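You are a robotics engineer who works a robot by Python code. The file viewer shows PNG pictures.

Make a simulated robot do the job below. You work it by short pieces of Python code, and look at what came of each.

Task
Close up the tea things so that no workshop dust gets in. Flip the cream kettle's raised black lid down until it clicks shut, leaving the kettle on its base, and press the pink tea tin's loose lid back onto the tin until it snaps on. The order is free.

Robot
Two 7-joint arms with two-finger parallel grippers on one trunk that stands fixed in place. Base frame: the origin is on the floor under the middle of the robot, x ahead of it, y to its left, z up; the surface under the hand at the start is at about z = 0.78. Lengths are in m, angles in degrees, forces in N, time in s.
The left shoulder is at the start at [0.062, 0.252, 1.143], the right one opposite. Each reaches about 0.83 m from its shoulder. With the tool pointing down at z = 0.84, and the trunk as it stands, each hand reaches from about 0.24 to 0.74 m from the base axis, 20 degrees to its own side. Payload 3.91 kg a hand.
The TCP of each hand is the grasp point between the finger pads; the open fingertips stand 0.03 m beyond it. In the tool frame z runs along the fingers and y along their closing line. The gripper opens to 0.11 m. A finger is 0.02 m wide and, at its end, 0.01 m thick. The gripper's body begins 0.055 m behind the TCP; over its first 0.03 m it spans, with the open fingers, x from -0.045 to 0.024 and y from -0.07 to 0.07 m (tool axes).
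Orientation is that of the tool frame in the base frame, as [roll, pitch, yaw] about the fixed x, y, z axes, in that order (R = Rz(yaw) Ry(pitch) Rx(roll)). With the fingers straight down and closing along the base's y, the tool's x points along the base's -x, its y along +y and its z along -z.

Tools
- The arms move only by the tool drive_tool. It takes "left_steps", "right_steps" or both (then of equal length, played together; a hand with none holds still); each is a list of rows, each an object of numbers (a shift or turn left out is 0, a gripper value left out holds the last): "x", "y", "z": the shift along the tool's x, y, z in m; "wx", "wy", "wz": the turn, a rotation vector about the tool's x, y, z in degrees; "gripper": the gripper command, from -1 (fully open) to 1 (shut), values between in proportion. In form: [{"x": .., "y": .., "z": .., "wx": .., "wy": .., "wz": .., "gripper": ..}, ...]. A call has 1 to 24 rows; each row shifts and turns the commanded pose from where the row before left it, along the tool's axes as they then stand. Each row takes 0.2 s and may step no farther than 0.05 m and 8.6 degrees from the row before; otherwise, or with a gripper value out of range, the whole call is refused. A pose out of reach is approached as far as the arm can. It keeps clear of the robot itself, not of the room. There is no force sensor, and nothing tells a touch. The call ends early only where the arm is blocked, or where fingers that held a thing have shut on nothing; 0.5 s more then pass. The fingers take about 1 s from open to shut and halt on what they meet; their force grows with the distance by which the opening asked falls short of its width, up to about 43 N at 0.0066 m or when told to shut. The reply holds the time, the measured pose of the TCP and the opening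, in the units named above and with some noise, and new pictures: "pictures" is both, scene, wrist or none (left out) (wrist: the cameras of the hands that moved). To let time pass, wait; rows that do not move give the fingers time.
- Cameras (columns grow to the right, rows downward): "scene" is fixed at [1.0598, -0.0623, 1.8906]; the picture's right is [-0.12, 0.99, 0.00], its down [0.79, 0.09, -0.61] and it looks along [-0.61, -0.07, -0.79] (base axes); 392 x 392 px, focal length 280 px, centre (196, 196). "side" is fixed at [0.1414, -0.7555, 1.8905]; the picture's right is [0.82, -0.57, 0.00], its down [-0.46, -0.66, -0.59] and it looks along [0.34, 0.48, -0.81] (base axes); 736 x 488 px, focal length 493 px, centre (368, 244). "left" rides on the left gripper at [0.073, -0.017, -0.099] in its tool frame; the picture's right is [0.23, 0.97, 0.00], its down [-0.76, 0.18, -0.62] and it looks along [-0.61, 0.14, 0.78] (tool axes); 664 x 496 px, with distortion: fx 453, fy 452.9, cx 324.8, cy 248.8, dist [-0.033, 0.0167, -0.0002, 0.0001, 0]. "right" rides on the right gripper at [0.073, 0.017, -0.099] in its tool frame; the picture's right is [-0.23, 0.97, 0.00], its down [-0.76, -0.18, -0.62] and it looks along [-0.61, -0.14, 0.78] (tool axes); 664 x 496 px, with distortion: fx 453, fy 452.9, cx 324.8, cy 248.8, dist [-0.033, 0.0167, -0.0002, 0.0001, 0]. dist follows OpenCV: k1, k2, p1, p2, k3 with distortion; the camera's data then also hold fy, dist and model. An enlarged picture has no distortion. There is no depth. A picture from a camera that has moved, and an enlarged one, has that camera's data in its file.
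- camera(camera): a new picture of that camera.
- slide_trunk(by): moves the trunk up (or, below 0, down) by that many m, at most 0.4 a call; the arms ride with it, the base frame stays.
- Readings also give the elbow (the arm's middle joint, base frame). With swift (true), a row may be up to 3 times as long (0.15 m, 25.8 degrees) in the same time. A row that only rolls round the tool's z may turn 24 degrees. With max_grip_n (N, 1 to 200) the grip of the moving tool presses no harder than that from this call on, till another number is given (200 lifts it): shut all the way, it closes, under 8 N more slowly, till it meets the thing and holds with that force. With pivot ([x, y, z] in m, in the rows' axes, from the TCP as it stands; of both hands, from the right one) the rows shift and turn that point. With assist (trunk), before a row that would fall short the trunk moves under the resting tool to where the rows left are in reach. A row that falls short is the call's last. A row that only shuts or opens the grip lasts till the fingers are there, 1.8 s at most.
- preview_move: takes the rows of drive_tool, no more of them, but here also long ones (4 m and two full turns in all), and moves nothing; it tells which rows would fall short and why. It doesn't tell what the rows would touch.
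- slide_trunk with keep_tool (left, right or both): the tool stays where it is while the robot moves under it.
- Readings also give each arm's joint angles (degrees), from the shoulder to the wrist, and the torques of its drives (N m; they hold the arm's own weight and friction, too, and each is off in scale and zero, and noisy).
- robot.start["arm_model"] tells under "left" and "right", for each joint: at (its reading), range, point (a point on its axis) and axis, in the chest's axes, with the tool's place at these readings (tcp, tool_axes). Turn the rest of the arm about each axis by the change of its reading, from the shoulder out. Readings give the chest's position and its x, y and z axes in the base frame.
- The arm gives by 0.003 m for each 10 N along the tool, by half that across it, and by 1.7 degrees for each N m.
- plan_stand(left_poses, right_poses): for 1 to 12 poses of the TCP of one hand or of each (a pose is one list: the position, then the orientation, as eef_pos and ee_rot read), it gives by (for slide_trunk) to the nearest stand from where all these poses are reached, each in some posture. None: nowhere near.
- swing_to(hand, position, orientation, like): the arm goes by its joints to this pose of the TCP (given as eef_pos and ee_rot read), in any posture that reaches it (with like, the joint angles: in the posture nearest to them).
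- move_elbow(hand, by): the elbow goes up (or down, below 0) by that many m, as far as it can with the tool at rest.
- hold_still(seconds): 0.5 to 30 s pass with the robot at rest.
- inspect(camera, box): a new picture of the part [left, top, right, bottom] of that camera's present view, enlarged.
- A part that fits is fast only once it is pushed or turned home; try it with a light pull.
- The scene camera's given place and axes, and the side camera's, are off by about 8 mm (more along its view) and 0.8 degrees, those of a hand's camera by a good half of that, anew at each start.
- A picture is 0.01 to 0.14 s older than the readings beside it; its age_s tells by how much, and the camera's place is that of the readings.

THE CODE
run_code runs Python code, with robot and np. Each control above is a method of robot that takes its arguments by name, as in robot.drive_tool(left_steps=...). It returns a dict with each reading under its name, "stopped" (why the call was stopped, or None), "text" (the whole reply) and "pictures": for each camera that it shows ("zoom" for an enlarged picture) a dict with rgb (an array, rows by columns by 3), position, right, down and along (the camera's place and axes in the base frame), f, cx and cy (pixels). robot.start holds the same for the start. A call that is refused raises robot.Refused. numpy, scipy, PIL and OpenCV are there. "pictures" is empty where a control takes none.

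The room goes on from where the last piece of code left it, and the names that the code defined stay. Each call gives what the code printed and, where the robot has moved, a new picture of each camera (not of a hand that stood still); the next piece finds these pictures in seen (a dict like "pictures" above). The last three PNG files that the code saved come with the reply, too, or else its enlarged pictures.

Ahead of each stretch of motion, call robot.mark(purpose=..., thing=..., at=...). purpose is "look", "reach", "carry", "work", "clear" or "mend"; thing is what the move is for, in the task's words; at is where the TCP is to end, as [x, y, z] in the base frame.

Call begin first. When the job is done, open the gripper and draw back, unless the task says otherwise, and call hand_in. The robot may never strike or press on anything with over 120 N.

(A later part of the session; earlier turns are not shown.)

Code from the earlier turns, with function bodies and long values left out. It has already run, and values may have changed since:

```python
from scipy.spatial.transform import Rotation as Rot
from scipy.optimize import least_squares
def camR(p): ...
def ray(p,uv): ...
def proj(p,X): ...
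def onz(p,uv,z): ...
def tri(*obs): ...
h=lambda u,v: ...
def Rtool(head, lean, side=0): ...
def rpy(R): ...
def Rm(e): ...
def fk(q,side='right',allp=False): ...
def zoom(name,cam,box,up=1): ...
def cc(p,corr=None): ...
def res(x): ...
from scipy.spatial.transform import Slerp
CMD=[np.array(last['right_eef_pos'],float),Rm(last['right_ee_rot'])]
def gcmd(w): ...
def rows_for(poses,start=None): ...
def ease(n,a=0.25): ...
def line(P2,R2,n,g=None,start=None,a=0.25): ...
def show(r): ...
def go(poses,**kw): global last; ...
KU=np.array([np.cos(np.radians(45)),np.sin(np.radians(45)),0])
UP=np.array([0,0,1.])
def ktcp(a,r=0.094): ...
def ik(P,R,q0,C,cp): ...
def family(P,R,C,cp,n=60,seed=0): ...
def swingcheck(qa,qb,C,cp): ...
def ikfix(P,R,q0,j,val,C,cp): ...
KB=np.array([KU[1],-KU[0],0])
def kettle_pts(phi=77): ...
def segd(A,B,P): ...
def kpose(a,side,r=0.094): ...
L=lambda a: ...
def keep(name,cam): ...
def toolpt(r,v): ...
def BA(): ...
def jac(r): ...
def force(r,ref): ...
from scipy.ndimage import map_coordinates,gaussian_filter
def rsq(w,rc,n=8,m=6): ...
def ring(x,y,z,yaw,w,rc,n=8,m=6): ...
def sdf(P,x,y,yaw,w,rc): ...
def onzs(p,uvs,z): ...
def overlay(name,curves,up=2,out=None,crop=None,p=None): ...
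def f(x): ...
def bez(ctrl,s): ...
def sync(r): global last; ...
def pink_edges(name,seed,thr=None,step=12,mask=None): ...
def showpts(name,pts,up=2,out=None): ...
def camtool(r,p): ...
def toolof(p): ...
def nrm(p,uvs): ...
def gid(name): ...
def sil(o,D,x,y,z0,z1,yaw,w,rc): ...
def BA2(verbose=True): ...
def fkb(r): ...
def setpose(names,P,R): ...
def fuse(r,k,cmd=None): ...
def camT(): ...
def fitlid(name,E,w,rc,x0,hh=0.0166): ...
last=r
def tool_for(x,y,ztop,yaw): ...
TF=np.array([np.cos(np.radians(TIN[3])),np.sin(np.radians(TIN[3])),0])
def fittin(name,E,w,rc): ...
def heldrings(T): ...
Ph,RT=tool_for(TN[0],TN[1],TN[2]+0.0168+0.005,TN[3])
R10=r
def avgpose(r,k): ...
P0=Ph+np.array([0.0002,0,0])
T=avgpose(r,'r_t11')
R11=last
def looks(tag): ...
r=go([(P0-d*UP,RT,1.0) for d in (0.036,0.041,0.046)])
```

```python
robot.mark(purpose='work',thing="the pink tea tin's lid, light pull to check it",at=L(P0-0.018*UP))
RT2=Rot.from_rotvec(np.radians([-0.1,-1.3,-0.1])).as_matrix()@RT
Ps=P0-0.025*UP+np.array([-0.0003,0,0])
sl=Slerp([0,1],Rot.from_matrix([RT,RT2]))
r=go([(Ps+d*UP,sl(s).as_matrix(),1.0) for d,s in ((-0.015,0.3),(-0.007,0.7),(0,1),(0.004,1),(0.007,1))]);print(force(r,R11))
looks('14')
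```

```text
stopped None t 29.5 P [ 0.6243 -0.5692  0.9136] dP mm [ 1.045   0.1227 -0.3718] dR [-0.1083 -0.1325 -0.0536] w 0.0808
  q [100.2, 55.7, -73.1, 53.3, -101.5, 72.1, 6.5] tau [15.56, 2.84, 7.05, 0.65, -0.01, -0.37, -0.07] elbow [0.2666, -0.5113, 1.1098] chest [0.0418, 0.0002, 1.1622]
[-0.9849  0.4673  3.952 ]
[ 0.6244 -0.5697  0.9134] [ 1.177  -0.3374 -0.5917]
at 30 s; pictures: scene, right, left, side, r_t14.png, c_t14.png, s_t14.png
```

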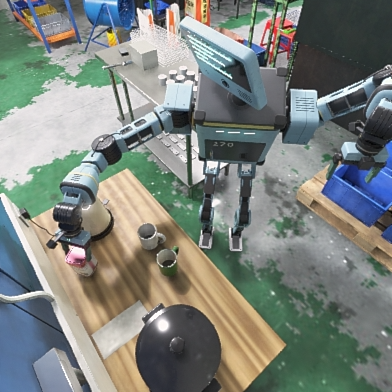

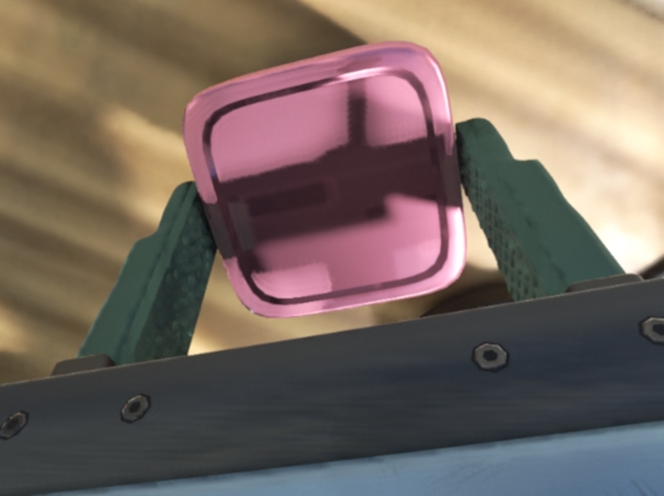

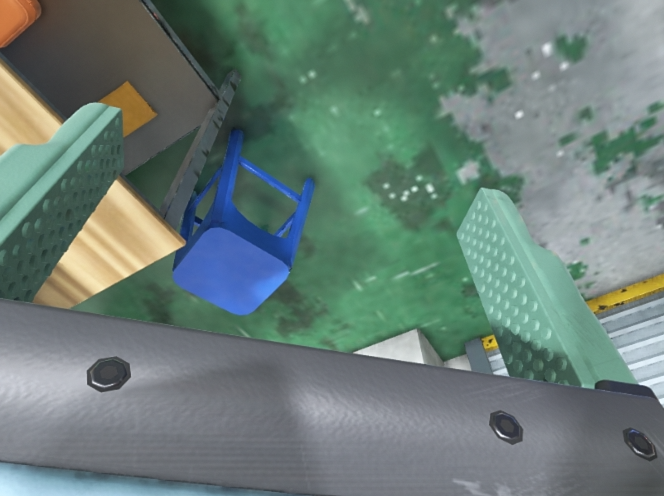

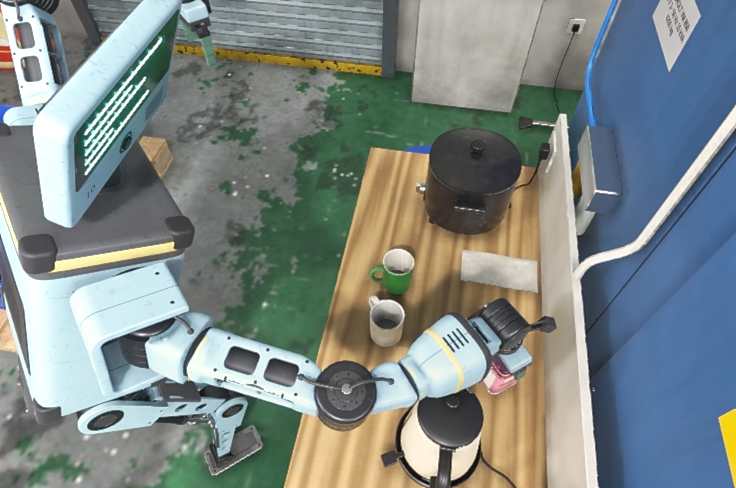

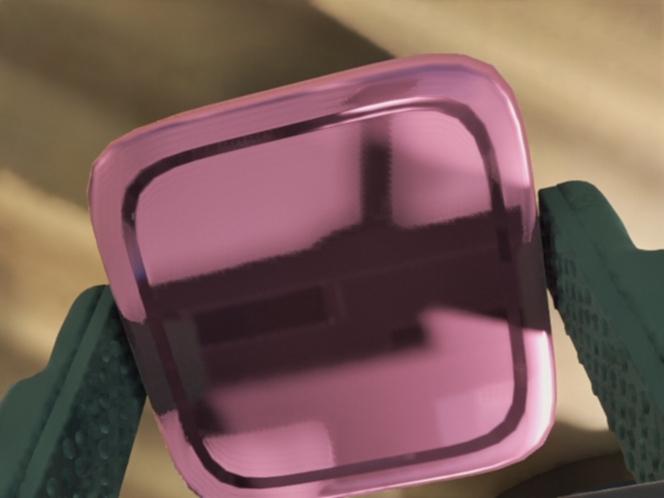

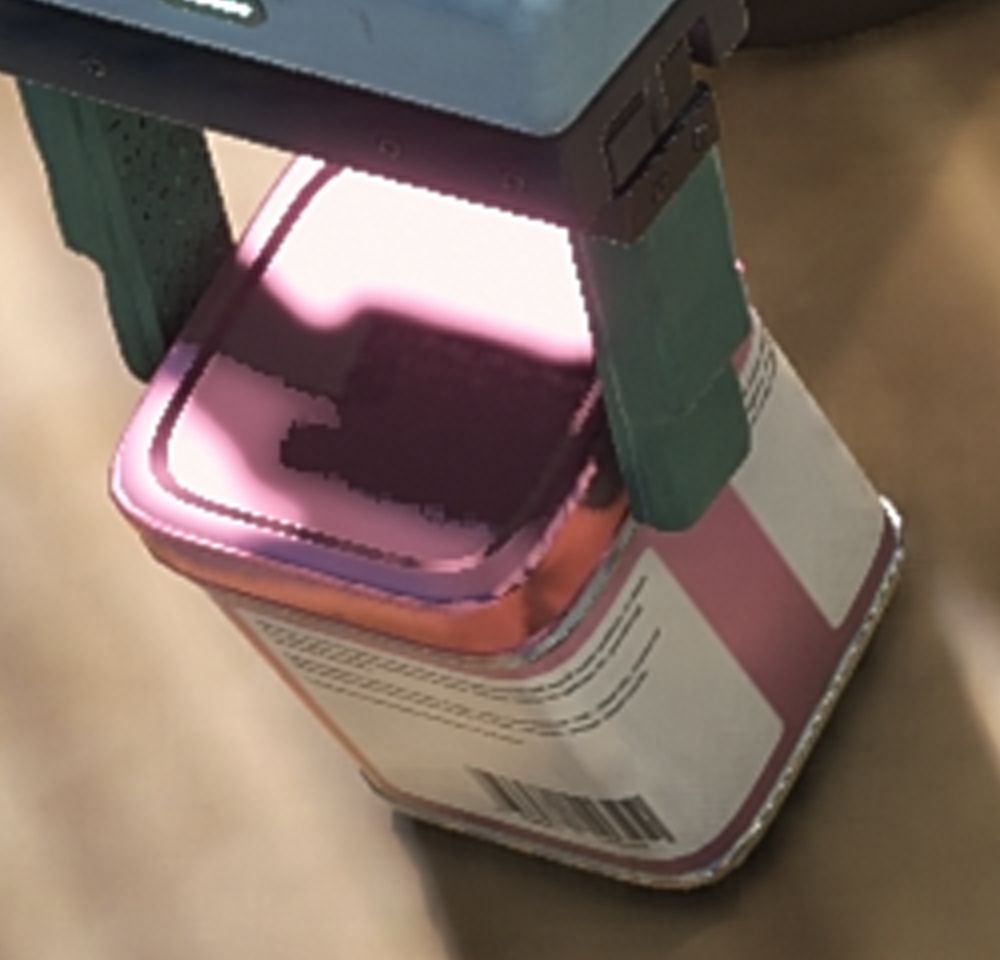

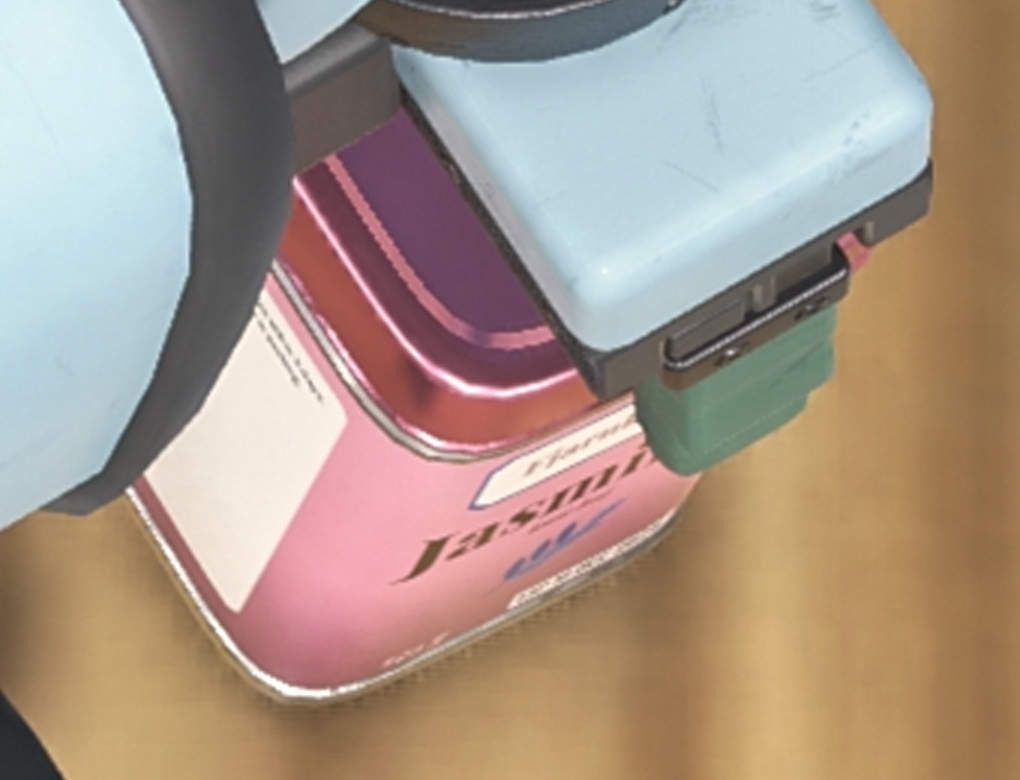

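```python
robot.mark(purpose='carry',thing="the closed pink tea tin",at=L(Ps))
r=go([(Ps+d*UP,RT2,1.0) for d in (0.003,0.0,-0.001)]);print(force(r,R11))
PE=np.array([0.575,-0.535,1.07]);RE=Rtool(-189.75,0)
robot.mark(purpose='clear',thing="the pink tea tin",at=L(PE))
Pc=CMD[0].copy();sl=Slerp([0,1],Rot.from_matrix([RT2,RE]))
r=go([(Pc,RT2,-1.0)]+[(bez([Pc,Pc+0.10*UP-0.012*TF,PE],s),sl(min(s,1)).as_matrix(),-1.0) for s in ease(8)])
zoom('c_e','scene',[35,170,160,295],2)
zoom('s_e','side',[455,320,545,410])
zoom('s_e2','side',[395,368,515,488])
```

```text
stopped None t 30.3 P [ 0.624  -0.5685  0.9067] dP mm [0.745  0.8227 0.7282] dR [-0.1083 -0.1325 -0.0536] w 0.0808
  q [99.5, 55.7, -73.1, 53.2, -101.4, 71.3, 6.5] tau [15.17, 3.71, 6.42, 1.39, -0.01, -0.59, 0.03] elbow [0.2673, -0.5131, 1.1067] chest [0.0418, 0.0003, 1.1622]
[-3.255   0.9021  4.2641]
stopped None t 33.1 P [ 0.5734 -0.5327  1.0689] dP mm [-1.6  2.3 -1.1] dR [-0.2478 -0.2619  0.0495] w 0.1098
  q [117.9, 54.3, -72.7, 56.1, -100.1, 106.9, 10.1] tau [13.83, -0.17, 5.97, 0.55, 0.06, 0.11, 0.0] elbow [0.2744, -0.5071, 1.1749] chest [0.0417, 0.0006, 1.1622]
at 33 s; pictures: scene, right, side, c_e.png, s_e.png, s_e2.png
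```

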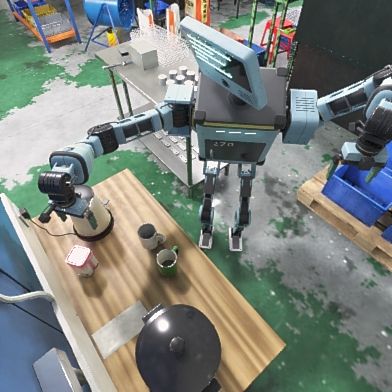

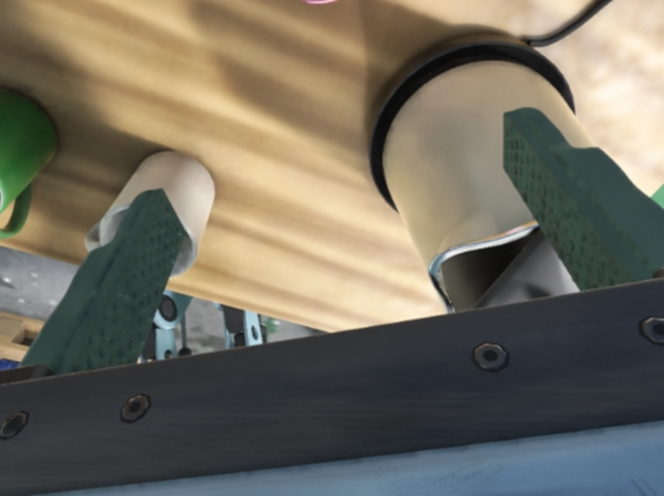

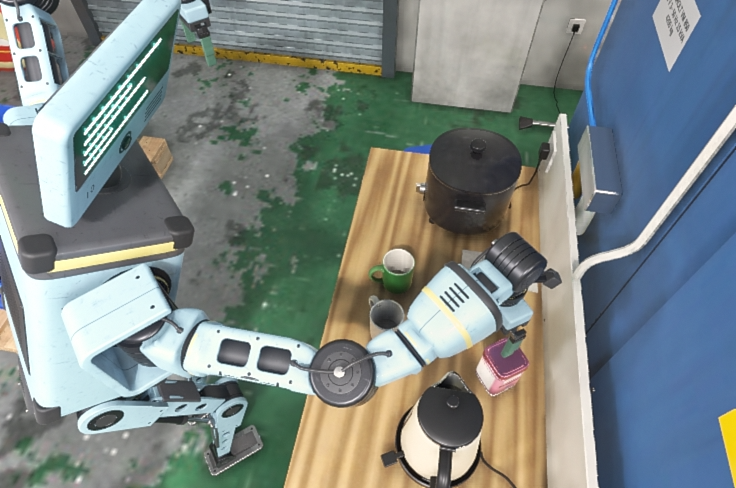

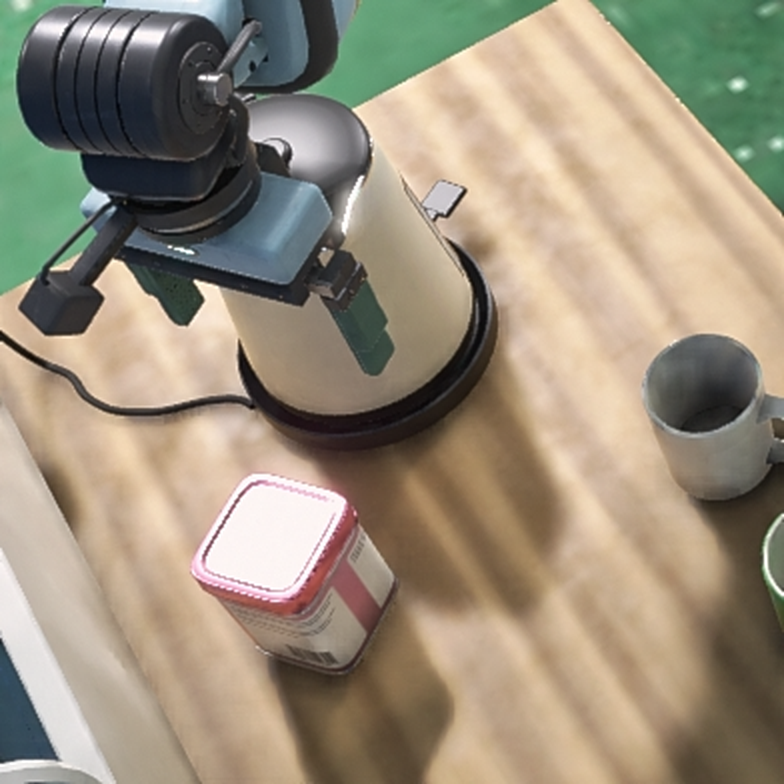

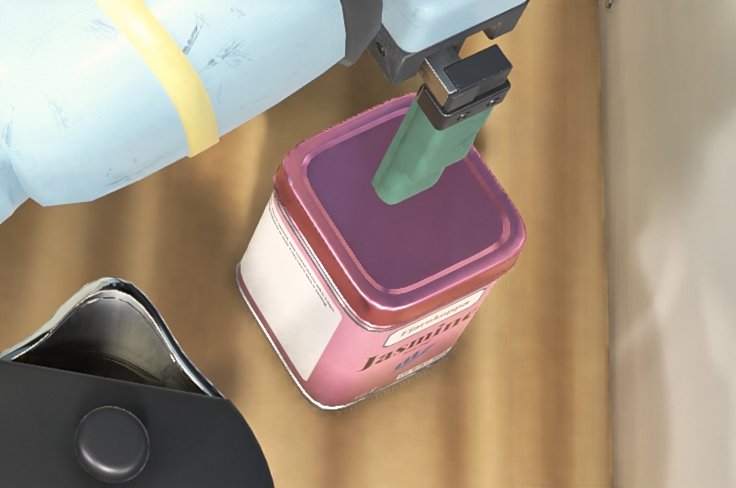

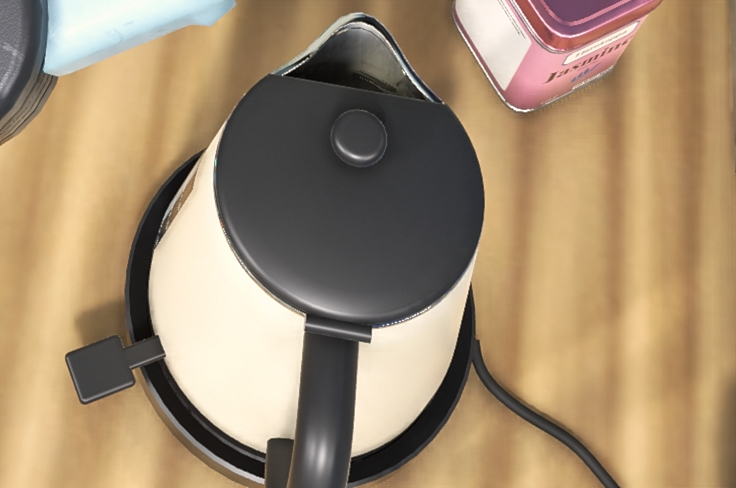

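```python
zoom('r_e','right',[460,200,580,290])
print(tri((cc('s_e2'),(443,103)),(cc('c_k9'),h(257,503))),tri((cc('s_e2'),(273,75)),(cc('r_k6'),(63,218))))
```

```text
(array([ 0.4818, -0.6062,  0.9943]), array([0.0001, 0.0001])) (array([ 0.426 , -0.5517,  0.9963]), array([0.0011, 0.0011]))
at 33 s; pictures: r_e.png
```

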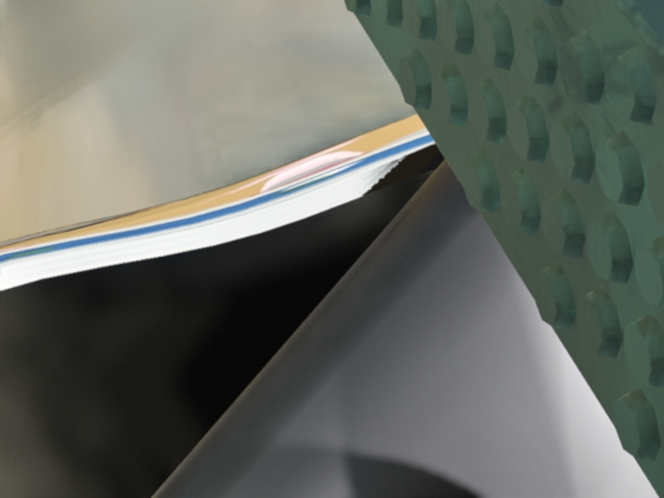

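```python
def circ(x,t):
    e1=np.cos(x[4])*KU+np.sin(x[4])*UP
    return x[:3]+x[3]*(np.cos(t)[:,None]*e1+np.sin(t)[:,None]*KB)
def edgepts(name,ts,x,span):
    p=cc(name);im=gaussian_filter(p['rgb'].astype(float).mean(2),0.7)
    c=proj(p,circ(x,ts))-0.5;x2=x.copy();x2[3]+=0.001;n=proj(p,circ(x2,ts))-0.5-c;out=[]
    for a,b in zip(c,n):
        s=np.linspace(-span,span,81);q=a+s[:,None]*b;v=map_coordinates(im,[q[:,1],q[:,0]],order=1)
        gr=np.gradient(v);i=np.argmax(gr>0.6*gr.max())
        while i<80 and gr[i+1]>gr[i]: i+=1
        out.append(q[i])
    return np.array(out)
x0=np.array([0.4235,-0.610,0.993,0.059,0.0])
ts=np.radians(np.r_[np.arange(48,158,6),-np.arange(48,158,6)])
EP={k:edgepts(k,ts,x0,4) for k in ('s_k9','c_k9')}
def f(x):
    nn=-np.sin(x[4])*KU+np.cos(x[4])*UP;r=[]
    for k,E in EP.items():
        p=cc(k);D=nrm(p,E)@camR(p).T;o=p['position'];X=o+D*(((x[:3]-o)@nn)/(D@nn))[:,None]
        r+=list((np.linalg.norm(X-x[:3],axis=1)-x[3])*3000)
    return np.array(r)
s=least_squares(f,x0,x_scale=.001,loss='soft_l1');print(s.x[:4],'tilt deg',np.degrees(s.x[4]),np.median(np.abs(s.fun))/3)
showpts('c_k9',EP['c_k9'],up=3)
```

```text
[ 0.4239 -0.6099  0.9931  0.0593] tilt deg -1.1607456943045271 0.27114495148031564
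at 33 s; pictures: p_c_k9.png
```

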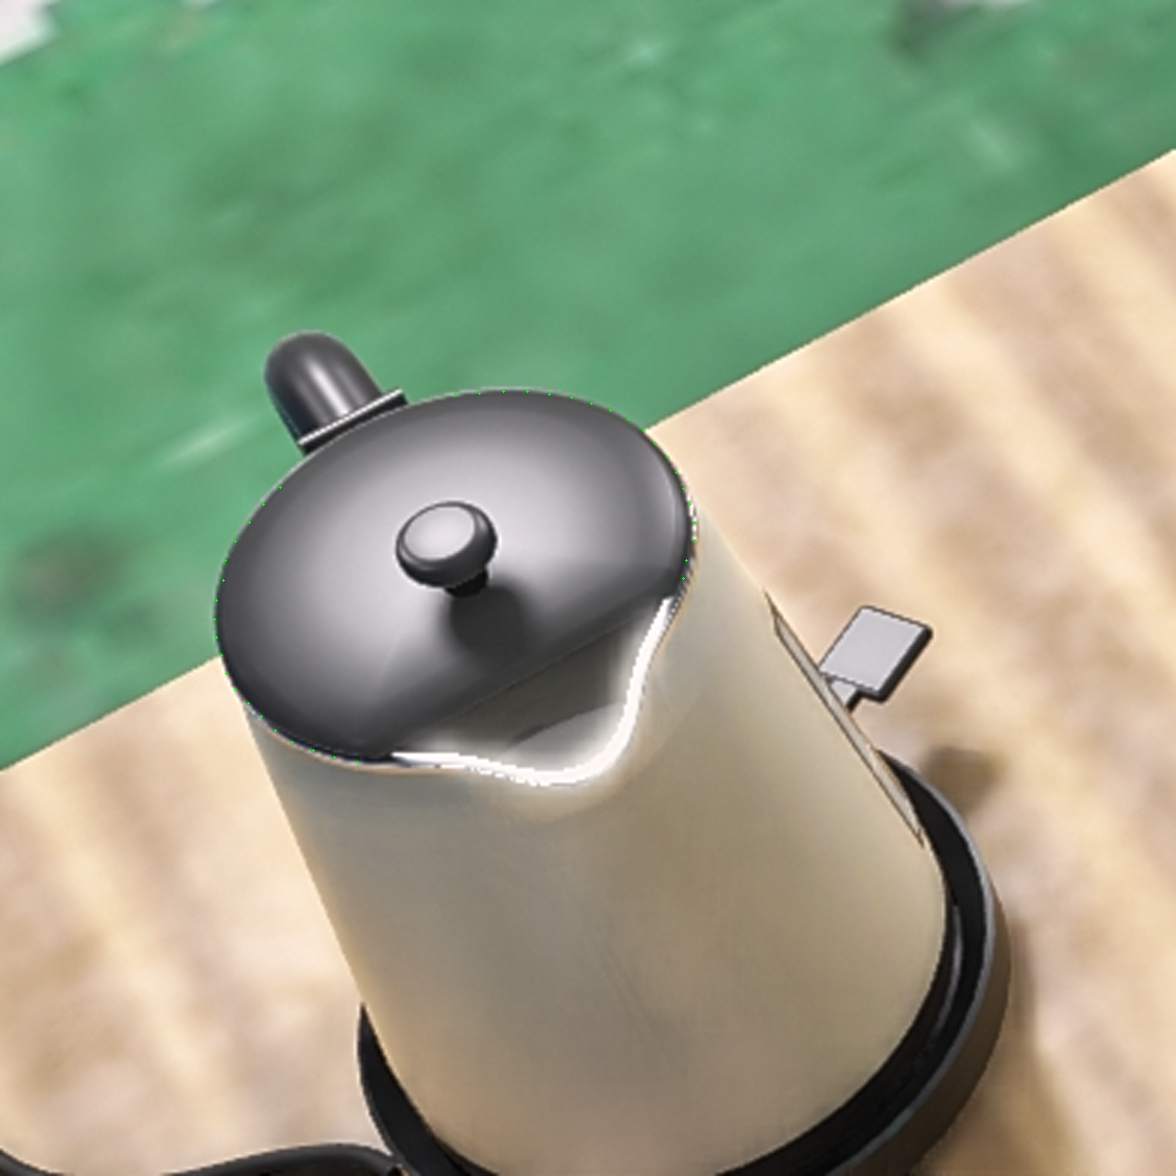

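Request:
hand_in()

```text
Handed in.
```

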